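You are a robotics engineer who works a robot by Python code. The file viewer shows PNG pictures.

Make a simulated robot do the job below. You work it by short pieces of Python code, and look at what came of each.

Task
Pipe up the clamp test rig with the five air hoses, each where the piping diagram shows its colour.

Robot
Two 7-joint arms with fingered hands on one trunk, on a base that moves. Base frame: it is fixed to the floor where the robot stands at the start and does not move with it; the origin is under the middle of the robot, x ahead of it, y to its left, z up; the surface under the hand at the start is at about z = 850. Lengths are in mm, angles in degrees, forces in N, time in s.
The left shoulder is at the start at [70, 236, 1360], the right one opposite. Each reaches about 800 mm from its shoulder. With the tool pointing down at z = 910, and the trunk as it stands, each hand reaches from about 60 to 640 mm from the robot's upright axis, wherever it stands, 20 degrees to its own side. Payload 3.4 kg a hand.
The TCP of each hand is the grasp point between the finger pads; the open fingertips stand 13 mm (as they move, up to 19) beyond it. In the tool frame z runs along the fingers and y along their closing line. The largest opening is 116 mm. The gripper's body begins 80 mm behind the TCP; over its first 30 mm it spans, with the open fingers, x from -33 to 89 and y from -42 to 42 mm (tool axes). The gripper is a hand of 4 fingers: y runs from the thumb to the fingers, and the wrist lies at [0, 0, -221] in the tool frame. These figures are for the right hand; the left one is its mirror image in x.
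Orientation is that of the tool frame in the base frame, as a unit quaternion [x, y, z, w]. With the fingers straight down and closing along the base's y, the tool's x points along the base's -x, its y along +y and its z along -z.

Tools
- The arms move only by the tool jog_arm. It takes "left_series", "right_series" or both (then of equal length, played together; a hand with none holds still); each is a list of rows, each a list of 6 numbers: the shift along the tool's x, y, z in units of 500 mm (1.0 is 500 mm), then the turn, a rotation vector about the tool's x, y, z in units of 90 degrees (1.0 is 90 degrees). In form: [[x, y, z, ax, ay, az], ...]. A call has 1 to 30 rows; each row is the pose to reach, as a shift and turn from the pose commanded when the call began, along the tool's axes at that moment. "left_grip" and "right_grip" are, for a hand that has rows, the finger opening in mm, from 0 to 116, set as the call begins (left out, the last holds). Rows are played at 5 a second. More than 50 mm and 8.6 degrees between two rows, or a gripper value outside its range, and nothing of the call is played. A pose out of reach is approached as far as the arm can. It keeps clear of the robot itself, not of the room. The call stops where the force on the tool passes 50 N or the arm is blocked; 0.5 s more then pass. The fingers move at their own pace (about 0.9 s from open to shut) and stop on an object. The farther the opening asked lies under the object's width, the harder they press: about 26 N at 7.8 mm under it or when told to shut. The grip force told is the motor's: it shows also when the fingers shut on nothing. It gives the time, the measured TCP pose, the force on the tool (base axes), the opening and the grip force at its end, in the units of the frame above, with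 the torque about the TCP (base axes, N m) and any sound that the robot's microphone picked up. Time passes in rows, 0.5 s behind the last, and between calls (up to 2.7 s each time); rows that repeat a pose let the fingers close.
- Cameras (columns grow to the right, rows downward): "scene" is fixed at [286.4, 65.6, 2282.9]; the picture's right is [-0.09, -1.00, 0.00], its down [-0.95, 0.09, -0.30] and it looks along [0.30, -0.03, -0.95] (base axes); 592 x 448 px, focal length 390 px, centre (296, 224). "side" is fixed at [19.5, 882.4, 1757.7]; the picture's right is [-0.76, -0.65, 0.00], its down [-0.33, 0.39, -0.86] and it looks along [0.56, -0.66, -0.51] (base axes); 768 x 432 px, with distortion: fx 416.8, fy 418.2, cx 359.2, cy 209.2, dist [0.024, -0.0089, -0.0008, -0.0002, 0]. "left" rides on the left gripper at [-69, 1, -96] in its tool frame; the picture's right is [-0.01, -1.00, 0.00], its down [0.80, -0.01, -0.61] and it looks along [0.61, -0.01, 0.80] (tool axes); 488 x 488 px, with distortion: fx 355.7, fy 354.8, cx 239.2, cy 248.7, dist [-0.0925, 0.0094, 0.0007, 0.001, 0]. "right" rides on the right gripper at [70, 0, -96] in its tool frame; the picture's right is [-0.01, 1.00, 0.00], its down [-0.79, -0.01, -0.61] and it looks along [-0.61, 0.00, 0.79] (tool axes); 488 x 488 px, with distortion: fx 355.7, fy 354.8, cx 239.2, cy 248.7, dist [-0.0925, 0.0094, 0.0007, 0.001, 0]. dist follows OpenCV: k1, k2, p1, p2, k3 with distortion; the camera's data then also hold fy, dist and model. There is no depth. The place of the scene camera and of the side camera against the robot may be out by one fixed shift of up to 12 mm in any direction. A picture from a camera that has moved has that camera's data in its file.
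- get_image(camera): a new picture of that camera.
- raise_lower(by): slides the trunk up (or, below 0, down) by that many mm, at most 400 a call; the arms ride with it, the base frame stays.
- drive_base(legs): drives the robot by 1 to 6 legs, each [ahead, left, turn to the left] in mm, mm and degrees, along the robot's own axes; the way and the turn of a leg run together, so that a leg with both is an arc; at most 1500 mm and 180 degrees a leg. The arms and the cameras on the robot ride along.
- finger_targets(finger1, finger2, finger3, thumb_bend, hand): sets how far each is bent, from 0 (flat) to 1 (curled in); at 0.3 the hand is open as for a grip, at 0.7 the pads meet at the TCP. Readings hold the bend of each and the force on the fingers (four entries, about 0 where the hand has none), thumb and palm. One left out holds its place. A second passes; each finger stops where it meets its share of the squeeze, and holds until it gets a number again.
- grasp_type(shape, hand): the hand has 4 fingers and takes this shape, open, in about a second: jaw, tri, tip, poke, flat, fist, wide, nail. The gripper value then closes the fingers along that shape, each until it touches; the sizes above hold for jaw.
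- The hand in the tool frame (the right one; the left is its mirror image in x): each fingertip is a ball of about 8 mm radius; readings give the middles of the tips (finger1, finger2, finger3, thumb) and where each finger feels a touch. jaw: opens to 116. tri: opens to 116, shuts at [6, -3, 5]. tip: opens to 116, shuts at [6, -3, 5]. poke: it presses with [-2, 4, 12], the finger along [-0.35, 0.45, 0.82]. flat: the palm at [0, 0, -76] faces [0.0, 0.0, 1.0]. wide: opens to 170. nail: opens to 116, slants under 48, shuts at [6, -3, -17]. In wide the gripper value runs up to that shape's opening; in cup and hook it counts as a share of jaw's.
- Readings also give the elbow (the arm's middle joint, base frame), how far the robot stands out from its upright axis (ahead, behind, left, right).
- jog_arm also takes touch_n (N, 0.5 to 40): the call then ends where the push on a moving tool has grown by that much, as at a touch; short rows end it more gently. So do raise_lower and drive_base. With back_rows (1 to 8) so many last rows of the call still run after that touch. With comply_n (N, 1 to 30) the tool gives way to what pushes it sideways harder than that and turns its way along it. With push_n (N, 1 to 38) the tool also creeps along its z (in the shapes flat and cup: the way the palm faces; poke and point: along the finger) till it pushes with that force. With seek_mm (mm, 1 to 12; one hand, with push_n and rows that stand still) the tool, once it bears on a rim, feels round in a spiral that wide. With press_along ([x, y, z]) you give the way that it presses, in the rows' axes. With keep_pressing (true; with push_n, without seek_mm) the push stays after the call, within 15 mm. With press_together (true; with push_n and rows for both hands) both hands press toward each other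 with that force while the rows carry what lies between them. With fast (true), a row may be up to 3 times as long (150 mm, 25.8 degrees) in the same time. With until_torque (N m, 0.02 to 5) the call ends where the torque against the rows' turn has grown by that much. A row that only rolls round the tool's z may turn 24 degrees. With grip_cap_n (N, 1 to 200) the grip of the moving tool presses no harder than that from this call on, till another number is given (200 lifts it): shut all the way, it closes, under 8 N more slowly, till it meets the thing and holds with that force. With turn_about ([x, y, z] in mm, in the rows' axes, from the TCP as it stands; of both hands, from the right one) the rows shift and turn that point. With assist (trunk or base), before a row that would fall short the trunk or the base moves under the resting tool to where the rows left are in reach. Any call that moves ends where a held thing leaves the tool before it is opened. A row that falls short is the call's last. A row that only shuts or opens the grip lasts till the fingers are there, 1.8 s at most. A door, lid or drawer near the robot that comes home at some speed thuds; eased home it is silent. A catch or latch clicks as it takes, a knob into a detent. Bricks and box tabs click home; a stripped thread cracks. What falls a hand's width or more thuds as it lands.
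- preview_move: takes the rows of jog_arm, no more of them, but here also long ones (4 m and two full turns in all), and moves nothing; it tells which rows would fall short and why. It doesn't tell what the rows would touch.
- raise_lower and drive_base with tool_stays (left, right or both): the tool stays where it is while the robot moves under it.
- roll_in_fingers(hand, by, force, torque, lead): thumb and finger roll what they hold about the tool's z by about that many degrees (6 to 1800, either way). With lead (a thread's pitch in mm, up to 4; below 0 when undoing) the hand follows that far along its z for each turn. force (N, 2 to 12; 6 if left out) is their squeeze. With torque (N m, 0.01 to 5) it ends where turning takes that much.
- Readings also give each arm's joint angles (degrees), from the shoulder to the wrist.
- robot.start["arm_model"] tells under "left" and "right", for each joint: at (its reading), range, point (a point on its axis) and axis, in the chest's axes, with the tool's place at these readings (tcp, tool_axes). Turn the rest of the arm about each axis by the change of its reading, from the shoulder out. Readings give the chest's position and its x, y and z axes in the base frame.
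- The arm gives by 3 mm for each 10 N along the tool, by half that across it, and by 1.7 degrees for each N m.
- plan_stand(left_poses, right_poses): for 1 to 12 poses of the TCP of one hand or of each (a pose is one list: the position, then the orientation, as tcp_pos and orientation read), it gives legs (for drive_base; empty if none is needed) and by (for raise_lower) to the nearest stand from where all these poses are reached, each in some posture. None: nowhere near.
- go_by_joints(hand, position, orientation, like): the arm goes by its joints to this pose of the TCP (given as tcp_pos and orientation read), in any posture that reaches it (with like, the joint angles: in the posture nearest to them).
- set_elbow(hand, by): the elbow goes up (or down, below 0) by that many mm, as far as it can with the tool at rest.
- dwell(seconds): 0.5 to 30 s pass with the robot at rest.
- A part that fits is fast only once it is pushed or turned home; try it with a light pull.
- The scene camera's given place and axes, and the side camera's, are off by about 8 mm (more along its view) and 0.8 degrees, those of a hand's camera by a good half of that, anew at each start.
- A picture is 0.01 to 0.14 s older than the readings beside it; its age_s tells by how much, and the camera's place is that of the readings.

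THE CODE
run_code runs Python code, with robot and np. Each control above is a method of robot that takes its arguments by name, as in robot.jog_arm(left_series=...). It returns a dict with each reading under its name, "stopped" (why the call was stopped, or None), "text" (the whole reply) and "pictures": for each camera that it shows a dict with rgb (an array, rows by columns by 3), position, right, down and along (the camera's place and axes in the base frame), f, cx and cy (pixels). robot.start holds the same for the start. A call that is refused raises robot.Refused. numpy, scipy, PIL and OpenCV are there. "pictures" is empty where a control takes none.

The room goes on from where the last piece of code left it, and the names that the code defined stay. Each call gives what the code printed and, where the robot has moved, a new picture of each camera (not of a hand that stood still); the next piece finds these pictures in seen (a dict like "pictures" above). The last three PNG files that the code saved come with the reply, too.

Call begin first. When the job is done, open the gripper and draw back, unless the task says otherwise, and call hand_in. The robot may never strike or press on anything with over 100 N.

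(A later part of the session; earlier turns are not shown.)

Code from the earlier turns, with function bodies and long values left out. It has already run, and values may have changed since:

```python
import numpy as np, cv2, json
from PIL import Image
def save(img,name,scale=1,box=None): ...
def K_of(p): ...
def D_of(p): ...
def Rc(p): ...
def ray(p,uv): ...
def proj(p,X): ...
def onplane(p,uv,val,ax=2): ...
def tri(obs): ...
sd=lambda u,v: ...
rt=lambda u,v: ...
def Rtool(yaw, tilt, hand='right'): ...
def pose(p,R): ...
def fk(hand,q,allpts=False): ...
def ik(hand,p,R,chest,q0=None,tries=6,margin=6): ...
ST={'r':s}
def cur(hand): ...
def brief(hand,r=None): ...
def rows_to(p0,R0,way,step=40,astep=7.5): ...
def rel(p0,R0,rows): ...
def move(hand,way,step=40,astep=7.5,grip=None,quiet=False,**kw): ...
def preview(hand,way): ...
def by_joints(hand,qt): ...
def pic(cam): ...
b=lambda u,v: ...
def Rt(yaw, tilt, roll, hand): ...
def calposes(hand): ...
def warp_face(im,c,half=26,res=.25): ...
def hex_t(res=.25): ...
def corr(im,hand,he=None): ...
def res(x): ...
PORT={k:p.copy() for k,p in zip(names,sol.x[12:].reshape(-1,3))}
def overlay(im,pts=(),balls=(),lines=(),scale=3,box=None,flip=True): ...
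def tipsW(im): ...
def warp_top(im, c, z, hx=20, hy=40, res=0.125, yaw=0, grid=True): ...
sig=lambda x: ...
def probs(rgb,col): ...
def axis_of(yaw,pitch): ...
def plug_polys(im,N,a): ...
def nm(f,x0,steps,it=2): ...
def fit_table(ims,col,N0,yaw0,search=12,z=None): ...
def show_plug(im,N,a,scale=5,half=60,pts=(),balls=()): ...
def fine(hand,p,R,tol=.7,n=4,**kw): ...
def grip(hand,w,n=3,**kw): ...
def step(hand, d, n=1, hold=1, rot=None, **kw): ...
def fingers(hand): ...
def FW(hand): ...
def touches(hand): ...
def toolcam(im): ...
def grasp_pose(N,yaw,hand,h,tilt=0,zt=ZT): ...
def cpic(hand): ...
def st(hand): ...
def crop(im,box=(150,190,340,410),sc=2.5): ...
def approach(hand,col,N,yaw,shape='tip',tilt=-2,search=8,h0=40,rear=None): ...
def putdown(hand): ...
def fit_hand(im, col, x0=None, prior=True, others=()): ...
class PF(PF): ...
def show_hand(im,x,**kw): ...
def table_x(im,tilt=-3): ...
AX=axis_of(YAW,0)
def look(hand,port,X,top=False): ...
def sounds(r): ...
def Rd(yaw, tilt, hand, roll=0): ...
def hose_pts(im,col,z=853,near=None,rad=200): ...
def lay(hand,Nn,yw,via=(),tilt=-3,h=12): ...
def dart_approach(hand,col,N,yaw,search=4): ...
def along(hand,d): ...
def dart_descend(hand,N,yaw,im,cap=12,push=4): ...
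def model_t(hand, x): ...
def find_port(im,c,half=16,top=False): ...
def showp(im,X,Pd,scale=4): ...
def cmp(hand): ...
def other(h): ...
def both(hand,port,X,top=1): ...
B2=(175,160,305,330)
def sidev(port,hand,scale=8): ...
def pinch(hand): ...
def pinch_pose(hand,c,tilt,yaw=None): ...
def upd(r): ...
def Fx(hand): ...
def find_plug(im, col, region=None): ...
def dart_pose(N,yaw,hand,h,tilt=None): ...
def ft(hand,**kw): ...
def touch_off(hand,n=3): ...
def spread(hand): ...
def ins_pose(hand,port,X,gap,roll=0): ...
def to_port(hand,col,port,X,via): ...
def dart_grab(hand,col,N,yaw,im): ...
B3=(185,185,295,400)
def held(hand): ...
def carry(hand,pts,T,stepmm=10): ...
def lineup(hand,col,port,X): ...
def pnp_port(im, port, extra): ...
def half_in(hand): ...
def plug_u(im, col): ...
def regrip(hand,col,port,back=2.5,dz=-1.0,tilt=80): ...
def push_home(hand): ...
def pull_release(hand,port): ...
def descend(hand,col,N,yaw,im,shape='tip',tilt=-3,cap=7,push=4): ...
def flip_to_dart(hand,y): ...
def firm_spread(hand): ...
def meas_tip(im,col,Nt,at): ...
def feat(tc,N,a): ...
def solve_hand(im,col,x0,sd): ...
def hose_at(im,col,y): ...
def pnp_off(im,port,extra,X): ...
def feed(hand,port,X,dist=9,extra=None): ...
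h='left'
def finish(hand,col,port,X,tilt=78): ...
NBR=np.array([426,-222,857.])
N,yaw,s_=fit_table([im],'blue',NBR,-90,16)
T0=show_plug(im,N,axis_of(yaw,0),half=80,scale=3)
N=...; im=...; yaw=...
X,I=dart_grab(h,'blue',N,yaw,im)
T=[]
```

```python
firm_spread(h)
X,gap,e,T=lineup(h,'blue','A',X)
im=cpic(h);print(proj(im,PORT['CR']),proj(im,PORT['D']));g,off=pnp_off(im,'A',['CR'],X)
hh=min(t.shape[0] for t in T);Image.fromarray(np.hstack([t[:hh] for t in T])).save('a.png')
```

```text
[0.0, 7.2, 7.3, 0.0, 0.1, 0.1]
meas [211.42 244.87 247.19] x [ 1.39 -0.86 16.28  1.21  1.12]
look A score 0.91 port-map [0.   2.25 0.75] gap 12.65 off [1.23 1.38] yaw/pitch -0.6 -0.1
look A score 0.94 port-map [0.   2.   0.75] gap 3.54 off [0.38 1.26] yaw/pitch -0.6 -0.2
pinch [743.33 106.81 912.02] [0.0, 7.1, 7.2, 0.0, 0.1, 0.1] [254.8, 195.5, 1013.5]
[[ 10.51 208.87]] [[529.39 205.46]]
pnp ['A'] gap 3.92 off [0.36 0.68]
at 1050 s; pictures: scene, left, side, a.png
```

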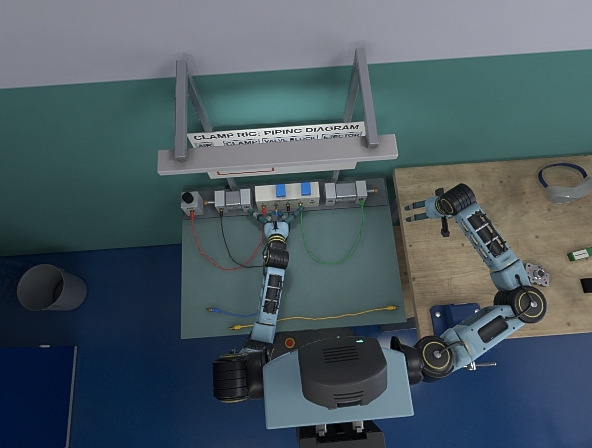

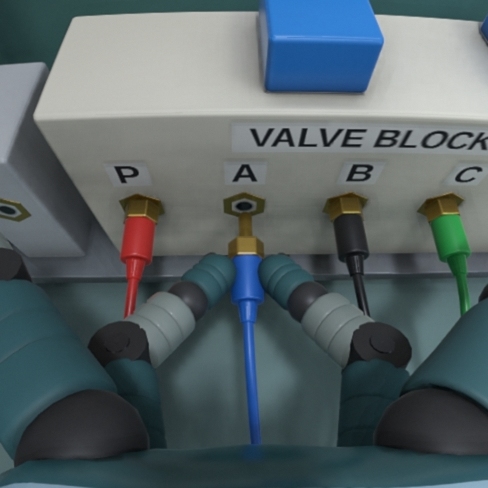

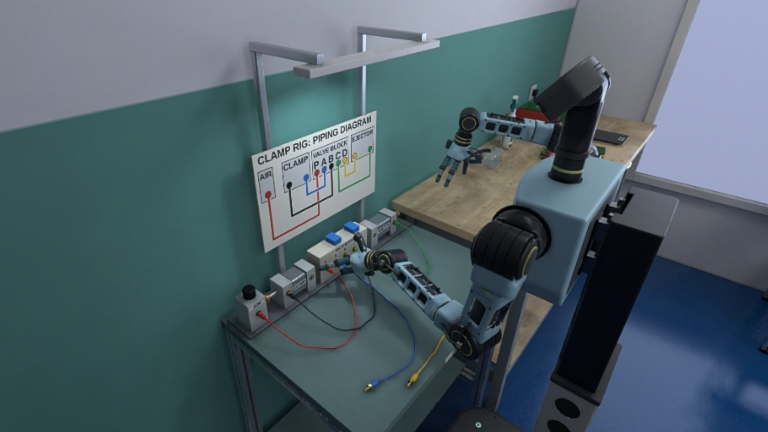

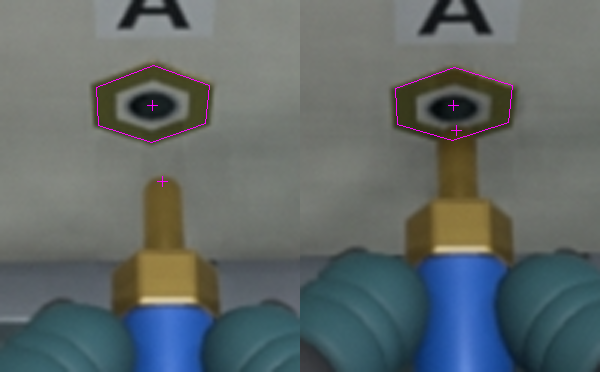

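```python
step(h,[0,.35,1.0],1,1);print(pinch(h))
g=feed(h,'A',X,10,extra=None);print(g,ST['r']['left_finger forces'])
```

```text
[743.13 106.91 912.42]
left t 1053.5 p [757.1, 107.3, 931.6] F [-0.6, -0.5, 0.7] T [0.01, 0.03, -0.01] w 169.9 g 6.9 stop stopped in row 13 (left hand): the force on the tool changed by as much as was asked; the commanded pose now lies on the row's line, as far along as the tool got {}
look A score 0.96 port-map [0.  2.5 3.5] gap -6.37 off [0.19 3.65] yaw/pitch -0.7 -0.2
-6.367838148780731 [0.0, 7.6, 7.4, 0.0, 0.0, 0.1]
at 1053 s; pictures: scene, left, side, b.png
```

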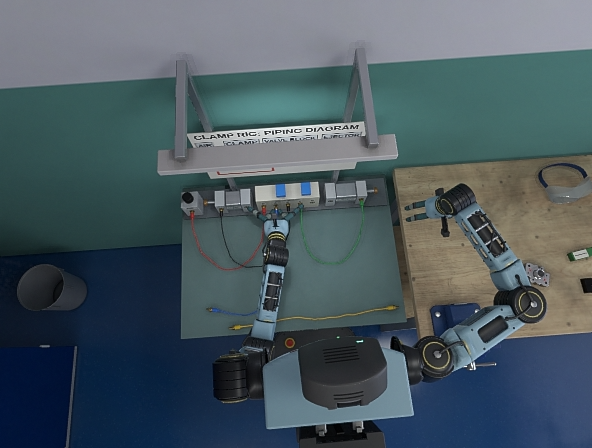

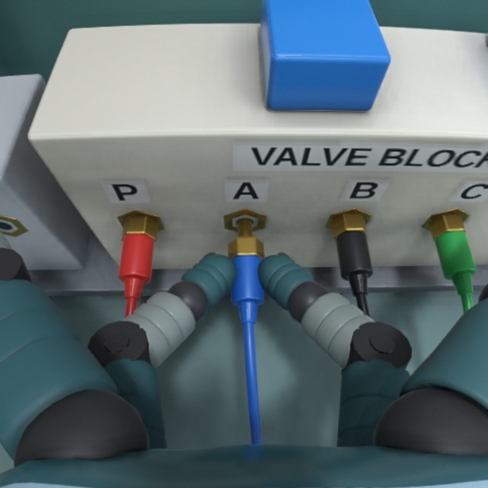

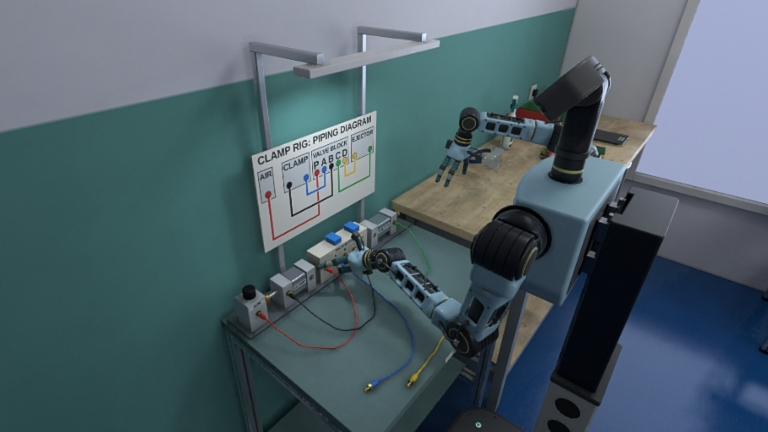

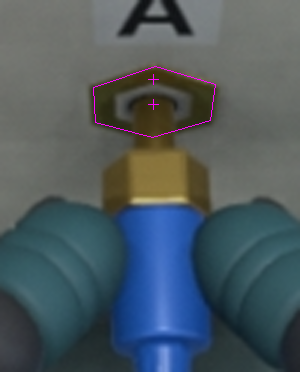

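```python
x0=cur(h)[0][0];half_in(h);print('went',cur(h)[0][0]-x0)
im=cpic(h);I0=crop(im,B2,2.5)
def finish2(hand,col,port,X,tilt=78):
    T,o=regrip(hand,col,port,back=np.clip(20-X[2],1.5,4.5),tilt=tilt)
    if o is not None and -2<o<1.2 and held(hand) and push_home(hand):
        I=pull_release(hand,port);T.append(cv2.resize(I,None,fx=T[0].shape[0]/I.shape[0],fy=T[0].shape[0]/I.shape[0])[:T[0].shape[0]])
    else: print('NOT FINISHED');T.append(crop(cpic(hand),B2,2.5))
    h=min(t.shape[0] for t in T);Image.fromarray(np.hstack([t[:h] for t in T])).save('a.png')
Image.fromarray(I0).save('b.png')
if cur(h)[0][0]-x0>3: finish2(h,'blue','A',X)
```

```text
half [757.  107.  932.8] [-4.8, -0.2, -0.7] False
  half [759.3 107.2 934.8] [-3.7, -0.5, -0.6] False
  half [761.8 107.3 932.7] [-5.6, 0.1, 0.1] False
  half [763.4 107.2 933.3] [-8.3, 0.3, 0.7] False
went 6.2999999999999545
dy 2.2562854840537434 pinch [759.29 106.78 914.33] [756.59 105.65 913.06]
above axis 3.134999999999997 [1.8, -1.0, 3.1] [0.0, 20.2, 20.8, 0.0, 0.1, 0.0]
above axis -2.2483333333333335 [1.0, -0.1, -0.4] [0.2, 23.4, 23.6, 0.0, 0.0, 0.0]
above axis -0.31666666666666893 [1.5, 0.3, 0.2] [0.1, 22.7, 22.5, 0.1, 0.0, 0.1]
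  push [756.1, 108.5, 932.2] [-4.9, 1.1, -1.0] [0.1, 24.6, 23.6, 0.0] None None
  push [755.5, 107.5, 932.7] [-9.0, 1.2, 0.5] [0.0, 26.1, 25.4, 0.0] None None
  push [758.4, 108.5, 931.4] [-11.2, 0.6, 1.4] [0.0, 27.6, 26.0, 0.0] None None
  push [758.7, 109.0, 930.7] [-14.6, 2.1, 1.2] [0.0, 29.2, 27.3, 0.1] None None
  push [760.3, 108.8, 931.7] [-17.5, 2.6, -1.2] [0.0, 28.0, 27.0, 0.0] snap None
  pull test 1.5 -> 6.9 moved 0.7 None
left t 1096.9 p [730.1, 108.9, 961.7] F [0.2, -0.1, -0.2] T [-0.01, 0.0, 0.0] w 49.3 g 0.2 stop None {}
at 1097 s; pictures: scene, left, side, b.png, a.png
```

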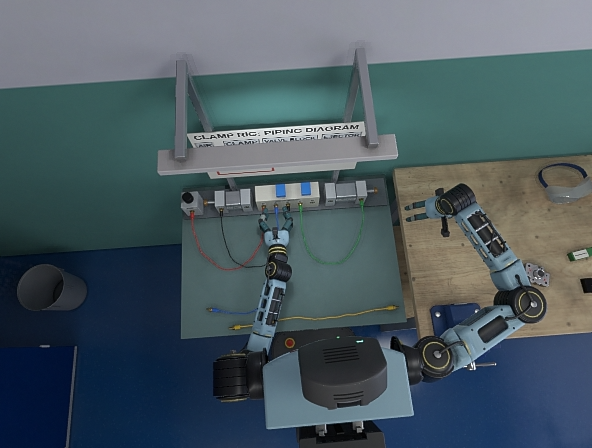

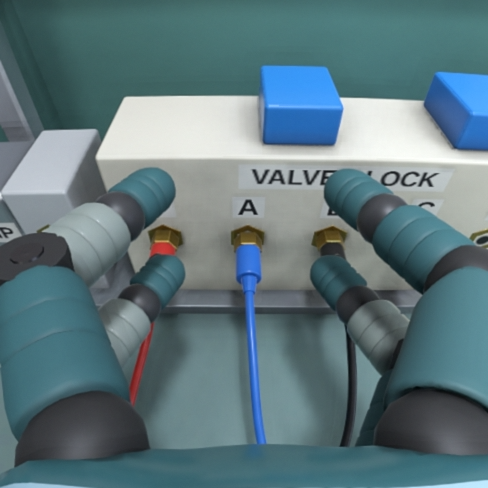

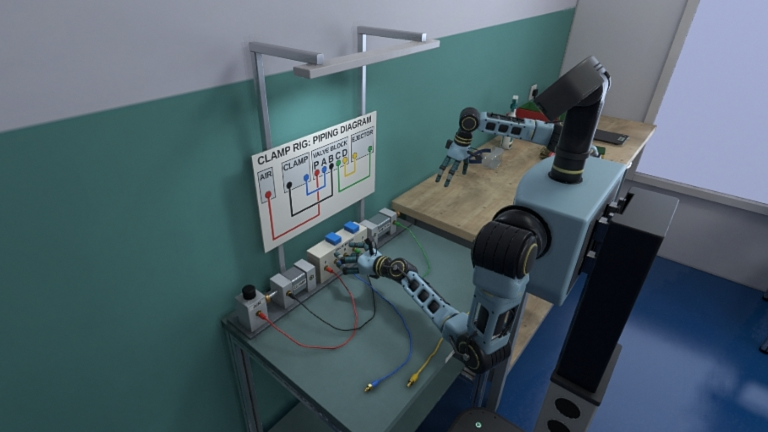

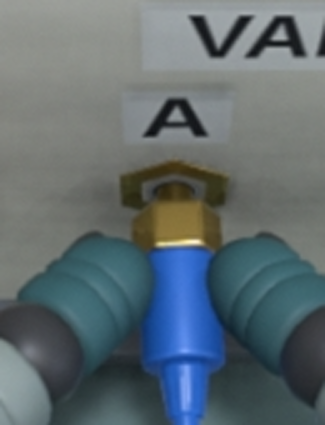

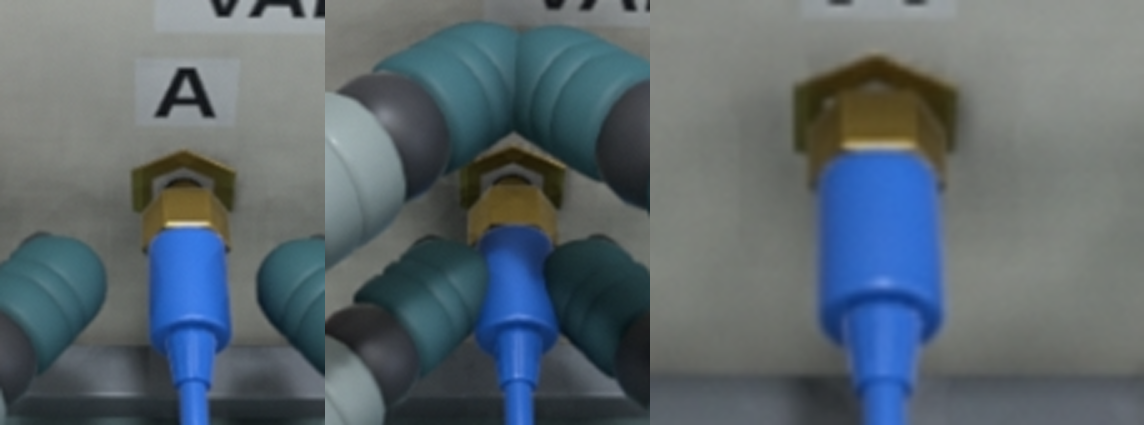

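```python
grip(h,110,5)
im=cpic(h);c=proj(im,PORT['A'])[0].astype(int)
save(im,'a.png',4,(c[0]-110,c[1]-30,c[0]+190,c[1]+70))
```

```text
at 1099 s; pictures: scene, left, side, a.png
```

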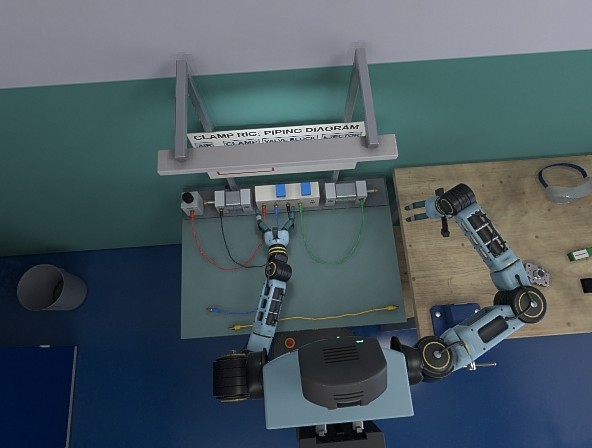

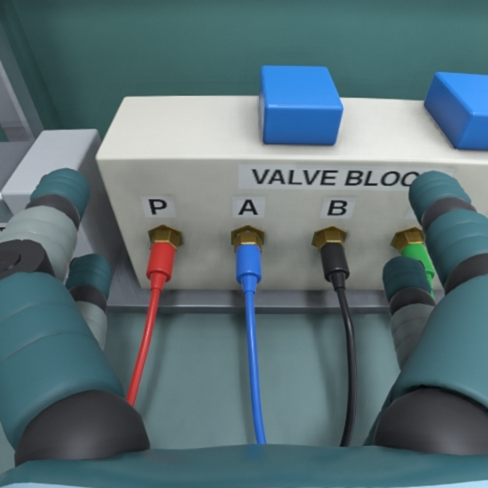

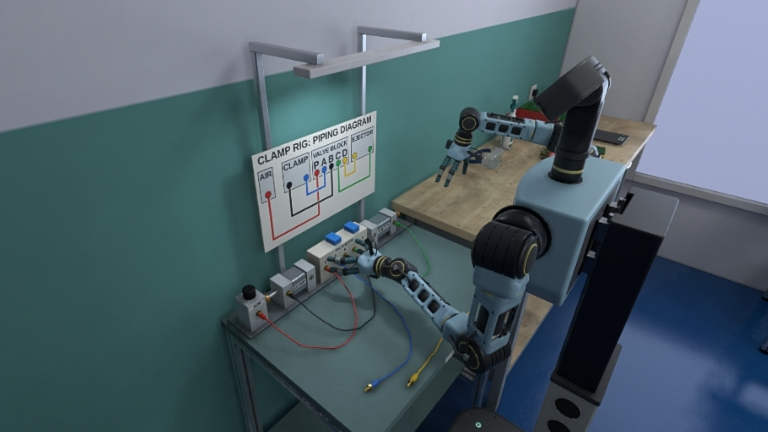

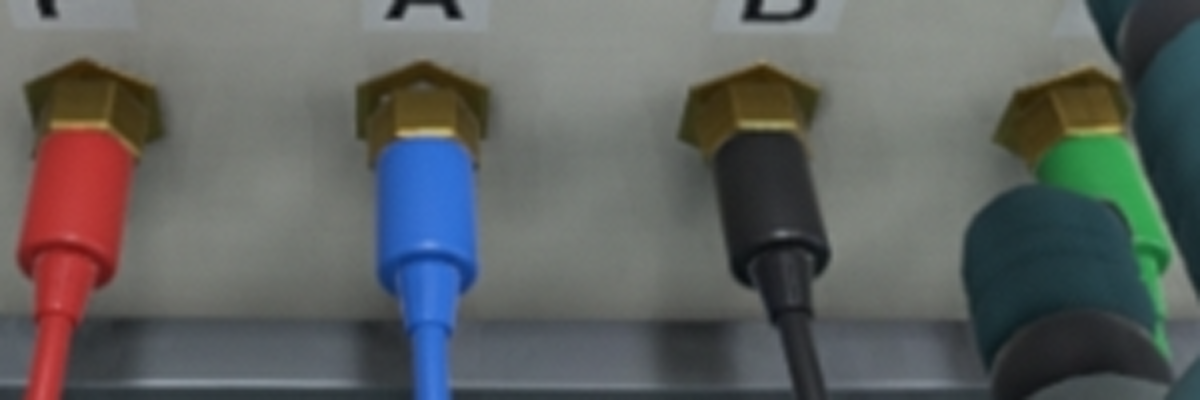

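```python
def repush(hand,col,c,tilt=78,F=21):
    grip(hand,21,7)
    c=np.array(c,float);move(hand,[pinch_pose(hand,c-AX*14+[0,0,14],tilt),pinch_pose(hand,c,tilt)],step=5,quiet=True,touch_n=5)
    im=cpic(hand);dy=plug_u(im,col);print('dy',dy,pinch(hand))
    if abs(dy)>.7: step(hand,[0,np.clip(dy,-3,3),0],1,1)
    T=[crop(cpic(hand),B2,2.5)]
    for i in range(3):
        grip(hand,0,8,grip_cap_n=26);o=touch_off(hand);print('above axis',o,ST['r'][hand+'_wrist_force'],ST['r'][hand+'_finger forces'])
        if o is None or -1.2<o<.7 or i==2:break
        grip(hand,21,5);step(hand,[0,0,-(o+.3)*.75],1,2)
    T.append(crop(cpic(hand),B2,2.5))
    if o is not None and -2<o<1.2 and held(hand):
        for i in range(9):
            r=step(hand,AX*2.5,3,1,touch_n=14);f=r[hand+'_wrist_force'];print('  push',r[hand+'_tcp_pos'],f,r.get('heard'))
            if f[0]<-F or abs(f[2])>5 or abs(f[1])>5 or not held(hand):break
        T.append(crop(cpic(hand),B2,2.5))
    return T
T=repush(h,'blue',[759,108.3,911.5])
Image.fromarray(np.hstack(T)).save('a.png')
```

```text
dy 0.08674002950828509 [758.39 108.83 910.96]
above axis -2.4066666666666716 [0.9, 1.1, -1.2] [0.0, 23.9, 23.4, 0.0, 0.0, 0.0]
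above axis 0.7599999999999905 [1.6, 0.1, 0.7] [0.0, 23.2, 22.6, 0.0, 0.0, 0.0]
above axis -0.3800000000000121 [1.5, 1.0, 1.7] [0.0, 23.0, 22.0, 0.1, 0.0, 0.0]
  push [759.1, 108.2, 931.1] [-1.8, -1.0, 0.1] None
  push [760.8, 107.4, 931.5] [-6.3, 0.5, -0.7] None
  push [760.5, 108.2, 931.9] [-11.1, 0.7, 2.1] None
  push [760.8, 108.4, 932.0] [-16.0, 0.8, 0.4] None
  push [761.0, 108.4, 931.9] [-18.2, 2.1, 0.5] None
  push [762.6, 109.3, 931.8] [-23.5, 1.9, 0.0] None
at 1127 s; pictures: scene, right, left, side, a.png
```

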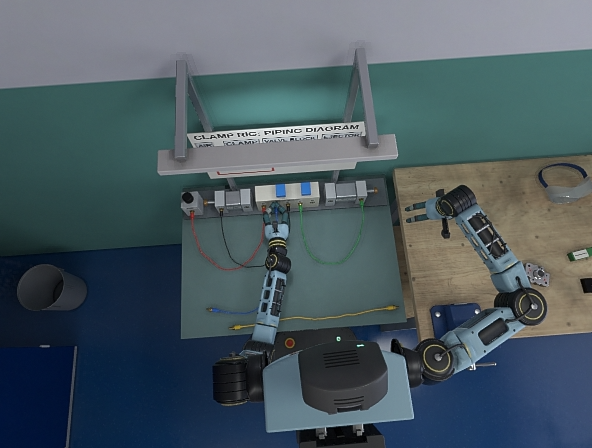

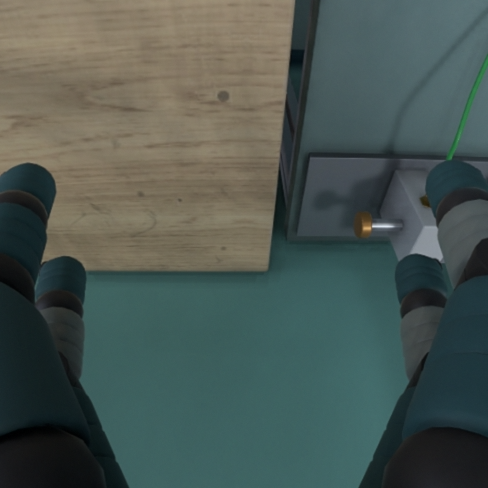

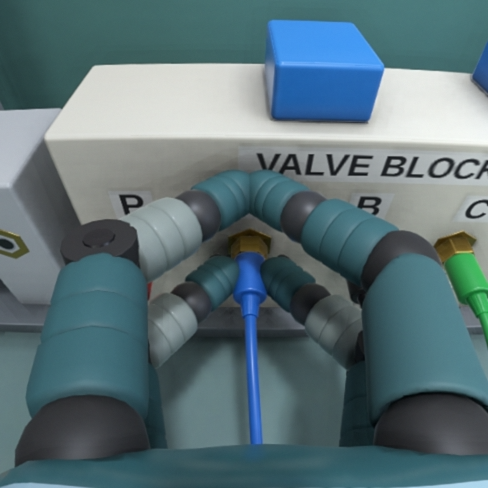

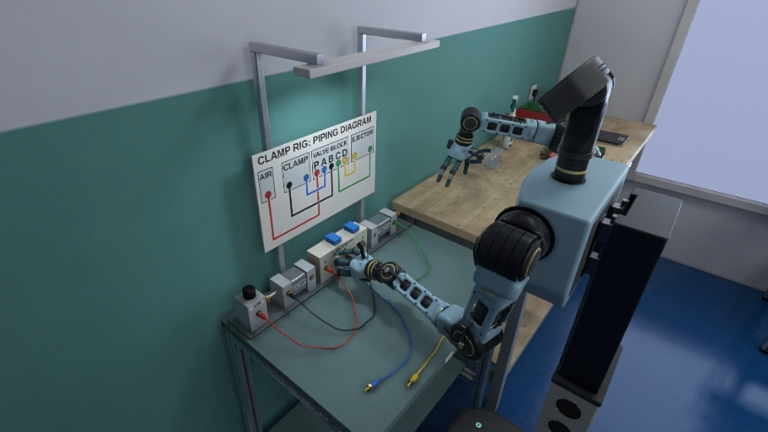

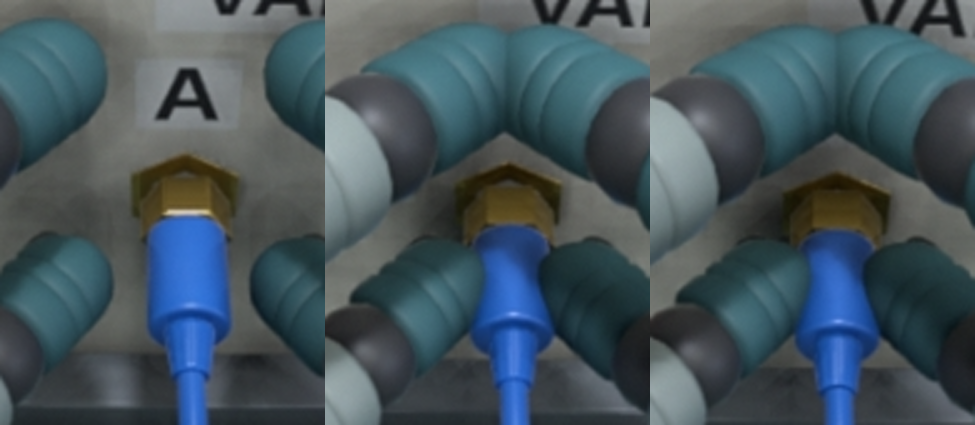

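```python
I=pull_release(h,'A');grip(h,110,5)
im=cpic(h);c=proj(im,PORT['A'])[0].astype(int)
save(im,'a.png',4,(c[0]-110,c[1]-30,c[0]+190,c[1]+70))
```

```text
pull test -4.3 -> 8.8 moved -2.2 None
left t 1137.1 p [732.8, 108.4, 960.7] F [1.1, 0.0, 0.2] T [0.03, 0.02, 0.01] w 49.8 g 0.1 stop None {}
at 1139 s; pictures: scene, right, left, side, a.png
```

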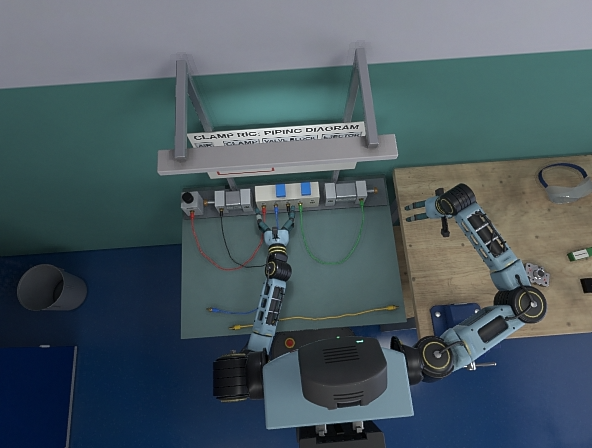

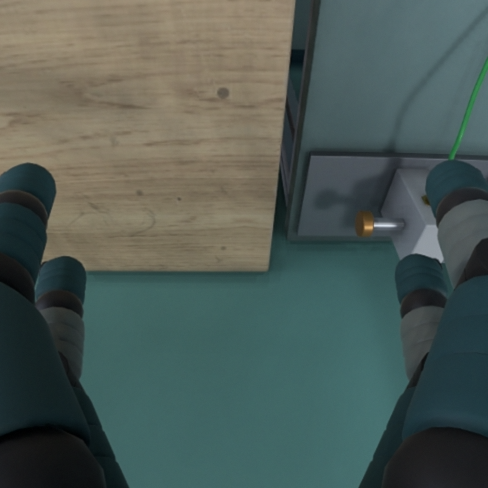

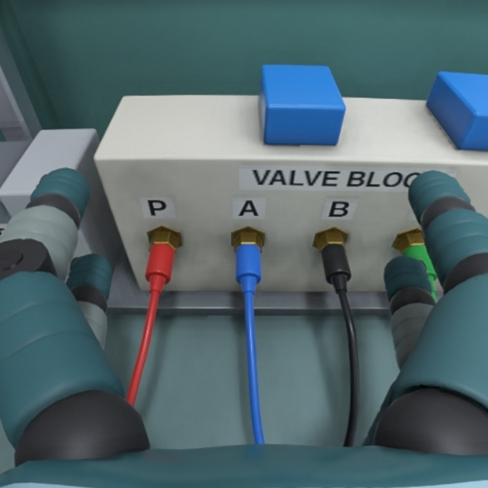

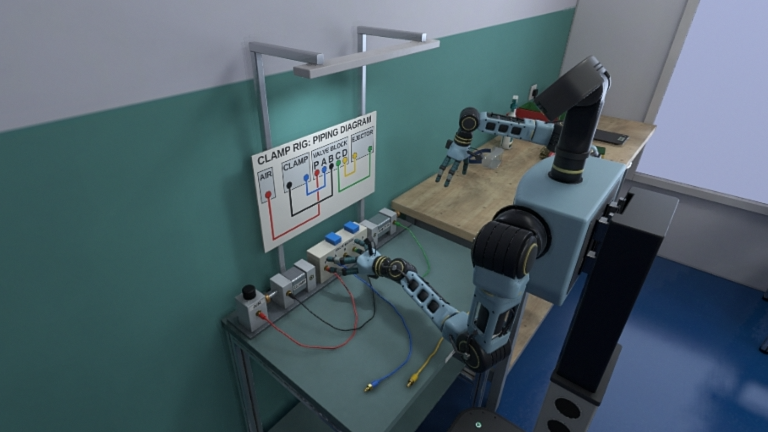

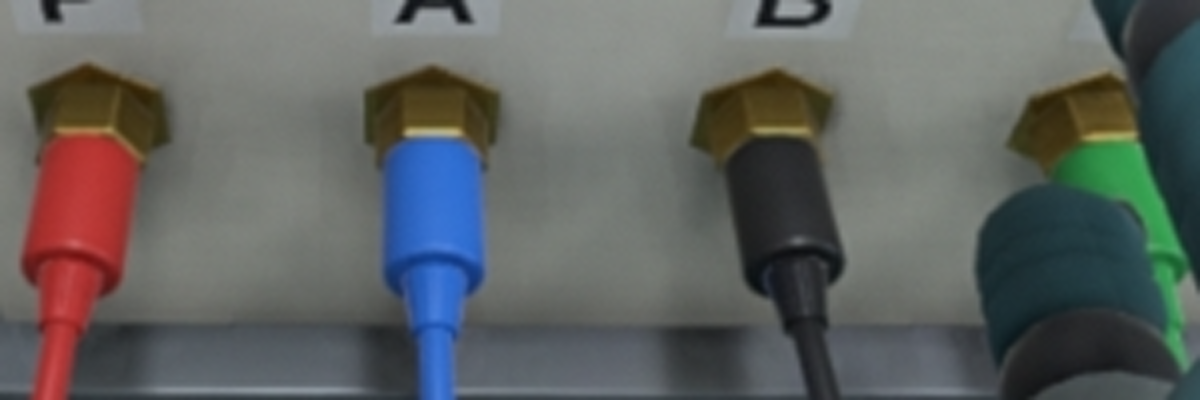

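```python
def push_home(hand):
    snap=False
    for i in range(13):
        r=step(hand,AX*2.8,3,1,touch_n=14);F=r[hand+'_wrist_force'];print('  push',r[hand+'_tcp_pos'],F,r[hand+'_finger forces'][:4],r.get('heard'),r['stopped'])
        if r.get('heard') and 'snap' in r['heard']: snap=True
        if snap and F[0]<-20.5: break
        if F[0]<-24 or abs(F[2])>5 or abs(F[1])>5 or not held(hand):break
    return snap
move(h,[([680,115,985],Rd(0,45,h)),([620,140,1000],Rd(0,10,h))],grip=25)
r=upd(robot.drive_base(legs=[[0,115,0]]));print(ST['r']['robot x, y, heading'],r['stopped'],cur(h)[0])
r=upd(robot.set_elbow(hand=h,by=120));print(ST['r']['left_elbow'],ST['r']['left_joint angles'])
sc=pic('scene');save(sc,'b.png',4,(170,180,410,345))
for u in [(211,310),(217,311)]: print(onplane(sc,u,857))
N0=np.array([428,362,857.])
preview(h,[([520,320,990],Rtool(130,0,h)),grasp_pose(N0,80,h,60,-3,4.6),grasp_pose(N0,80,h,0,-3,4.6)])
```

```text
left t 1141.6 p [616.0, 140.7, 999.2] F [0.0, 0.0, -1.0] T [0.02, 0.01, 0.01] w 24.4 g 0.0 stop None {}
   err [-4.   0.7 -0.8] 0.6 q [30.7, 22.3, -32.0, 112.0, 32.2, -114.9, 130.9]
[149.0, 103.2, -0.1] None [616.2 255.1 999.1]
[412.6, 515.1, 1195.0] [62.3, 44.5, -70.7, 112.0, 62.2, -91.5, 152.5]
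[435.4  357.78 857.  ]
[429.97 336.48 857.  ]
every row is in reach
left fingertips at the last pose, as now bent (base frame): [[438.0, 304.0, 861.0], [446.0, 341.0, 859.0], [405.0, 349.0, 859.0], [399.0, 311.0, 861.0]]
at 1145 s; pictures: scene, right, left, side, b.png
```

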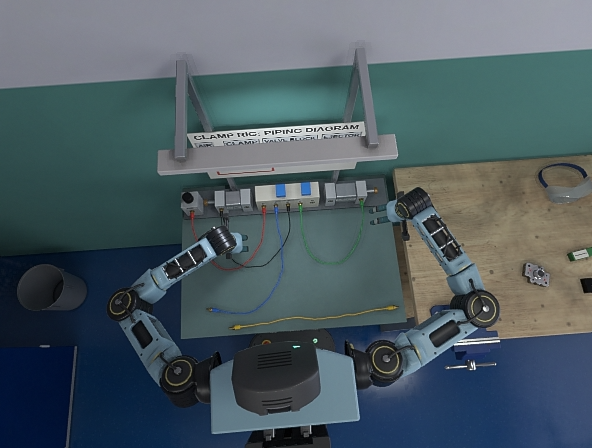

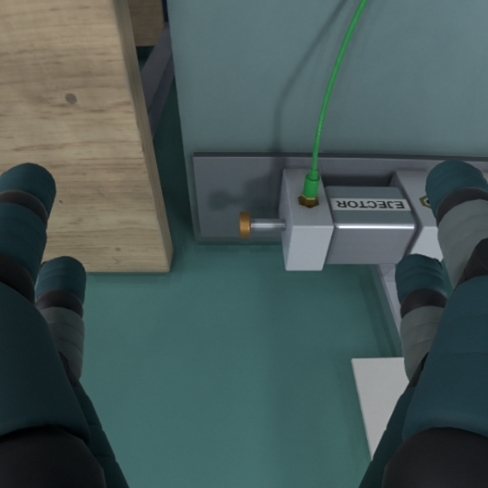

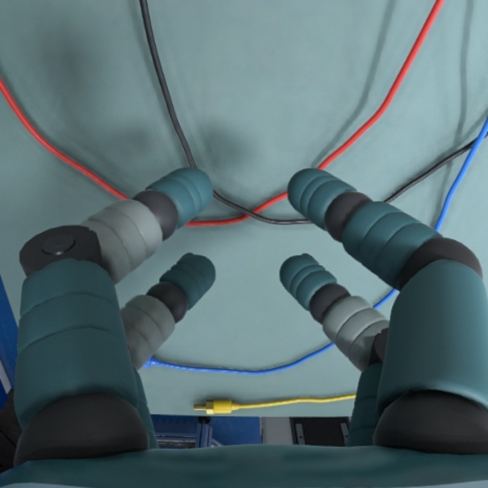

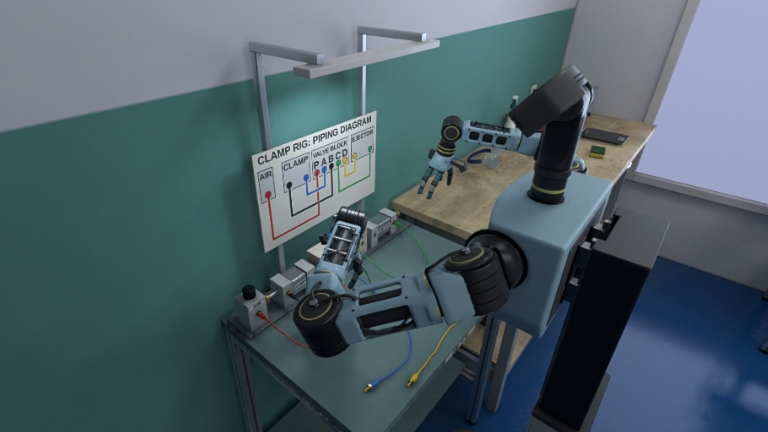

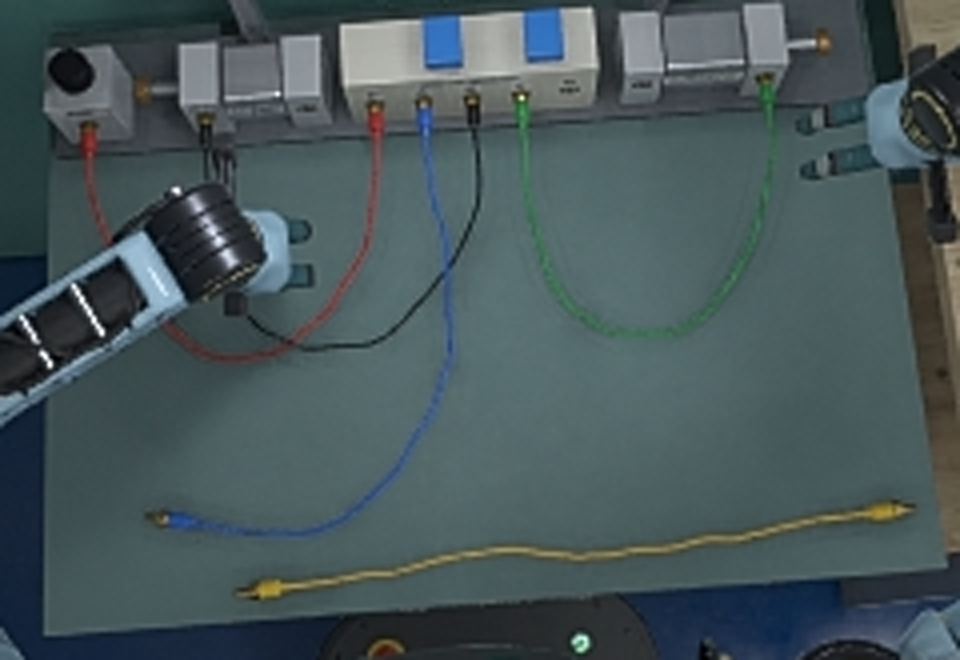

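```python
N0=np.array([432,366,857.])
move(h,[([520,320,990],Rtool(130,0,h)),grasp_pose(N0,75,h,60,-3,4.6)],step=30,astep=7)
im=cpic(h);N,yaw,s_=fit_table([im],'blue',N0,75,16);print(N,yaw,s_)
if s_>100:
    N,yaw,im,T=approach(h,'blue',N,yaw,search=4,tilt=-3)
    im=descend(h,'blue',N,yaw,im);T.append(crop(im,B3,2));print(held(h),ST['r']['left_joint angles'])
    hh=min(t.shape[0] for t in T);Image.fromarray(np.hstack([t[:hh] for t in T])).save('a.png')
```

```text
left t 1149.1 p [421.1, 333.4, 926.0] F [0.2, -0.5, -0.4] T [0.0, -0.03, -0.02] w 24.4 g 0.0 stop None {}
   err [-1.78  1.43  0.41] 0.4 q [47.4, 77.6, -81.2, 141.4, 60.3, -74.5, 51.4]
[424.34 370.21 857.  ] 77.95714900596984 396.87171786401086
fit1 [424.71 370.21 857.  ] 78.2 398
fit2 [425.26 368.19 857.  ] 77.6 393
left t 1157.8 p [418.2, 334.0, 864.8] F [-0.4, 0.2, 2.4] T [0.06, -0.05, 0.0] w 0.0 g 6.2 stop None {}
   tips [[-19.4, 5.4, 6.3], [19.4, 10.9, 4.1], [18.9, -12.0, 3.5], [-19.0, -5.8, 4.7]] ff [0.0, 8.1, 7.8, 0.0, 0.1, 0.1] bend [0.7, 0.68, 0.67, 0.7] tip
   touch [None, [18.4, 6.6, 6.8], [19.6, -8.4, 7.2], None]
lifted [0.0, 6.4, 6.4, 0.1, 0.0, 0.0]
True [43.7, 74.0, -86.8, 135.0, 52.0, -68.6, 54.6]
at 1159 s; pictures: scene, left, side, a.png
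```

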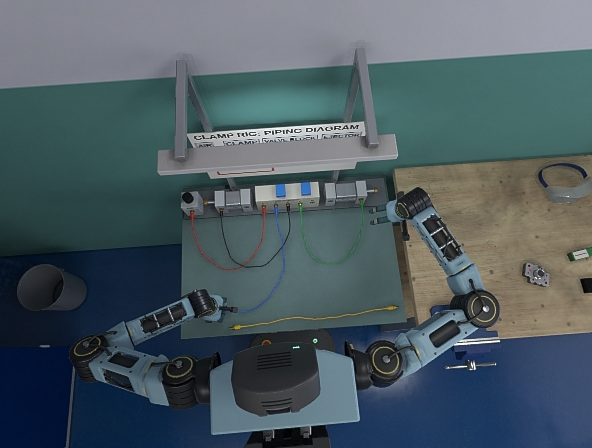

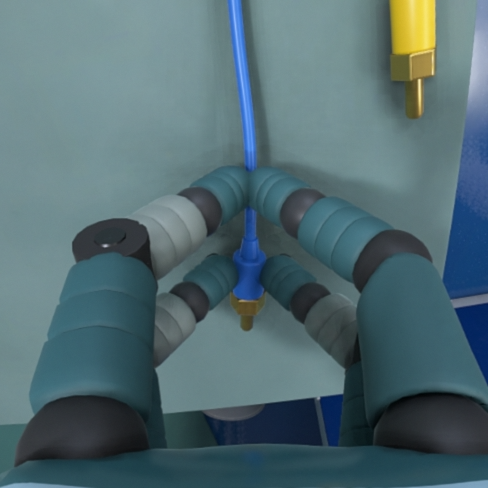

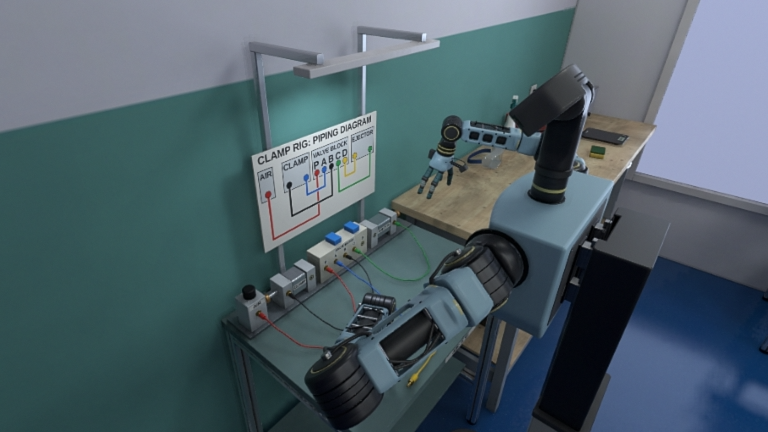

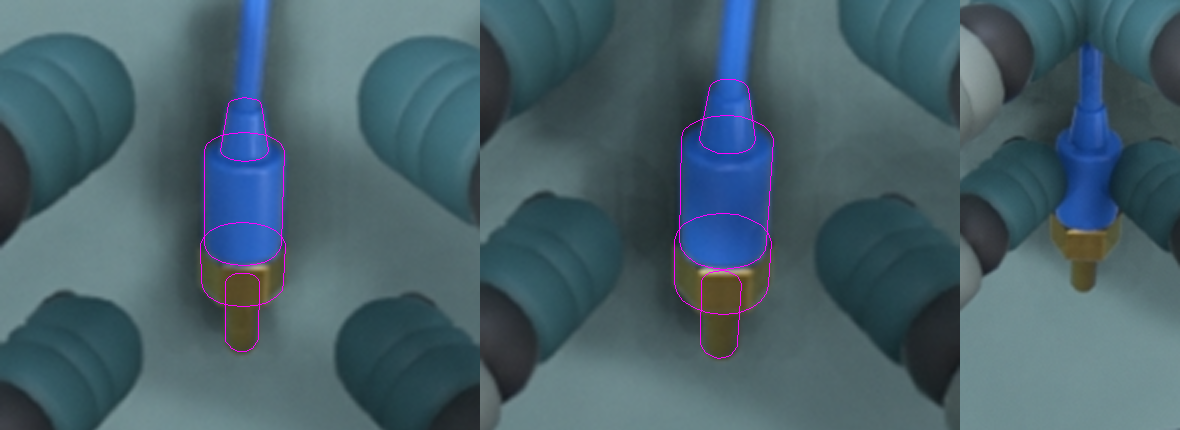

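```python
ok=True
for v in [(480,350,52,14),(555,300,22,28),(630,245,3,28)]:
    r=move(h,[grasp_pose(np.array([v[0],v[1],857.]),v[2],h,v[3],-3,4.6)],step=10,astep=4,quiet=True)
    print(v,ST['r']['left_finger forces'],ST['r']['left_joint angles'],r['stopped'],r.get('heard'))
    if not held(h):ok=False;break
if ok:
    lay(h,[702,226],-2)
    im=cpic(h);N,yaw,s_=fit_table([im],'blue',np.array([702,226,857.]),0,8);print(N,yaw,s_)
    Image.fromarray(show_plug(im,N,axis_of(yaw,0),half=80,scale=4)).save('a.png')
```

```text
(480, 350, 52, 14) [0.0, 6.1, 6.4, 0.0, 0.0, 0.0] [48.8, 66.1, -85.7, 127.2, 58.6, -72.8, 26.6] None None
(555, 300, 22, 28) [0.0, 5.8, 6.1, 0.0, 0.0, 0.0] [57.7, 53.3, -86.2, 115.1, 65.4, -78.4, -4.9] None None
(630, 245, 3, 28) [0.0, 5.5, 5.8, 0.0, 0.1, 0.1] [62.7, 37.0, -85.5, 94.6, 69.9, -81.2, -28.8] None None
left t 1167.5 p [663.2, 226.9, 877.2] F [-0.3, 0.0, 0.2] T [-0.01, 0.02, 0.03] w 0.0 g 6.9 stop None {}
   err [-3.59 -0.33 -0.39] 0.3 q [64.1, 24.0, -84.6, 70.7, 71.3, -79.4, -44.3]
   tips [[-19.4, 5.4, 6.3], [19.4, 10.9, 4.1], [18.9, -12.0, 3.5], [-18.8, -4.5, 4.5]] ff [0.0, 5.5, 5.9, 0.0, 0.0, 0.0] bend [0.7, 0.68, 0.67, 0.7] tip
[701.08 225.88 857.  ] -2.209124695306942 412.1388194726344
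at 1171 s; pictures: scene, left, side, a.png
```

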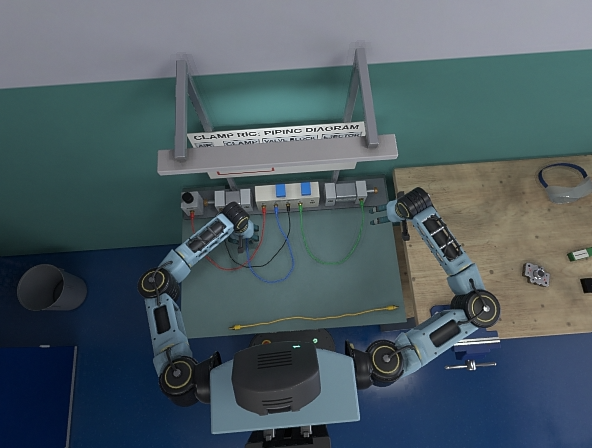

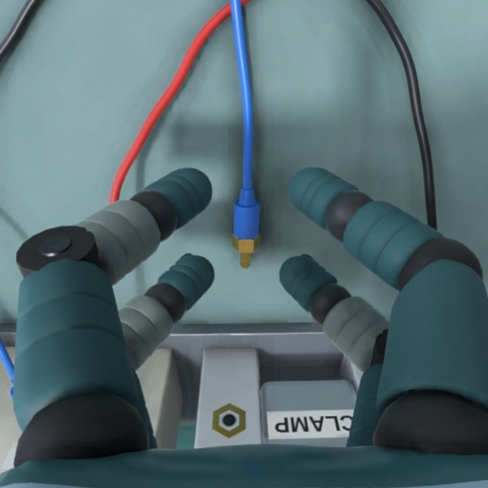

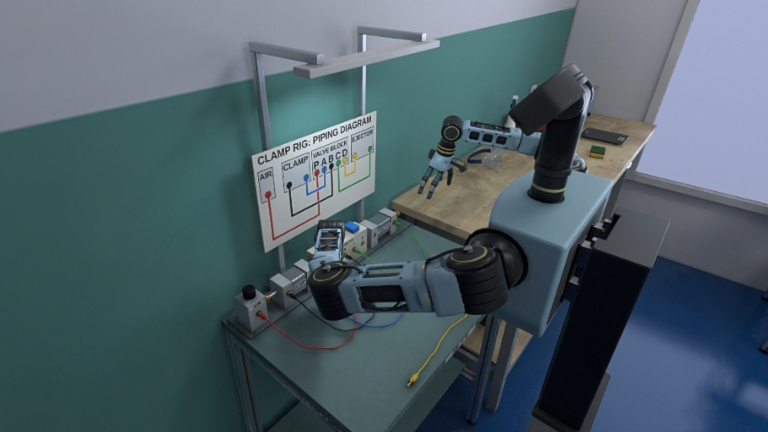

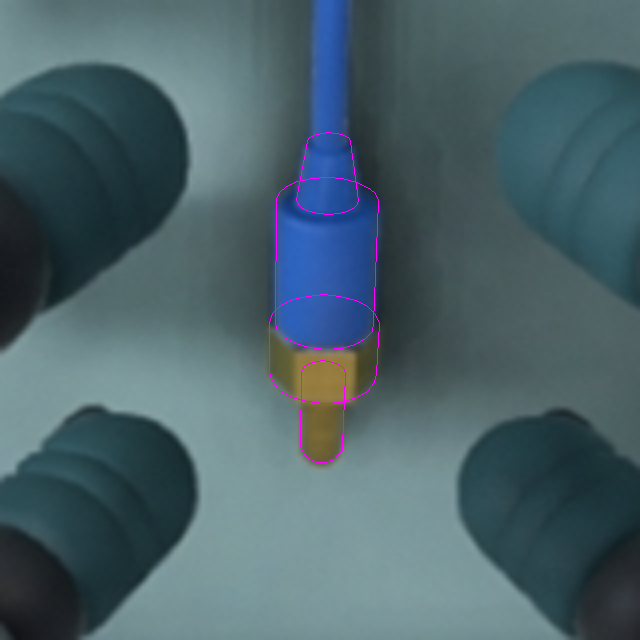

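```python
NB,yB=N.copy(),yaw
flip_to_dart(h,226)
if ST['r']['left_joint angles'][6]>160:
    r=upd(robot.set_elbow(hand=h,by=-45));print(ST['r']['left_elbow'],ST['r']['left_joint angles'])
grip(h,25)
N,yaw,im,T0=dart_approach(h,'blue',NB,yB,4)
X,I=dart_grab(h,'blue',N,yaw,im);T=[I]
if held(h):
    ok=carry(h,[(705,223,-1,30),(712,217,0,54)],T)
    print(ST['r']['left_joint angles'])
    preview(h,[ins_pose(h,'CR',X,3),pinch_pose(h,PORT['CR']-AX*22,80)])
T=T0+T;hh=min(t.shape[0] for t in T);Image.fromarray(np.hstack([t[:hh] for t in T])).save('a.png')
```

```text
left t 1180.8 p [679.8, 225.8, 960.3] F [-0.2, 1.2, -0.1] T [-0.02, 0.01, 0.01] w 25.5 g 0.1 stop None {}
   err [-0.2 -0.2  0.3] 0.1 q [29.1, 39.4, -69.6, 113.2, -24.0, -67.4, 172.9]
[338.2, 496.5, 1091.4]
[289.4, 467.0, 1053.0] [12.7, 31.8, -51.1, 113.2, -28.3, -61.2, 158.8]
fit [702.45 226.79 857.  ] -2.3 437 elbow [260.6, 439.7, 1032.2] [4.7, 24.9, -42.2, 104.9, -32.8, -47.9, 153.4]
fit [701.51 227.04 857.  ] -2.4 430 elbow [244.1, 411.7, 1022.7] [0.0, 17.9, -36.1, 98.4, -38.3, -40.3, 151.7]
pinch [684.54 229.46 857.24] [0.0, 12.2, 12.5, 0.1, 0.1, 0.1]
meas [210.08 248.23 249.96] x [ 0.19 -0.9  17.35  0.56  0.  ]
tips above axis -0.1900000000000027 [0.1, 4.9, 4.9, 0.0, 0.1, 0.0]
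(705, 223, -1, 30) [0.1, 4.9, 4.9, 0.0, 0.0, 0.0] [None, [19.0, 6.2, 6.4], [19.2, -6.4, 5.9], None] None None
(712, 217, 0, 54) [0.0, 4.9, 4.8, 0.0, 0.0, 0.1] [None, [19.1, 5.6, 6.6], [19.3, -6.9, 5.8], None] None None
[0.8, 14.1, -34.0, 104.3, -34.4, -47.3, 142.4]
every row is in reach
left fingertips at the last pose, as now bent (base frame): [[764.0, 240.0, 950.0], [759.0, 225.0, 912.0], [759.0, 201.0, 913.0], [764.0, 184.0, 950.0]]
at 1198 s; pictures: scene, left, side, a.png
```

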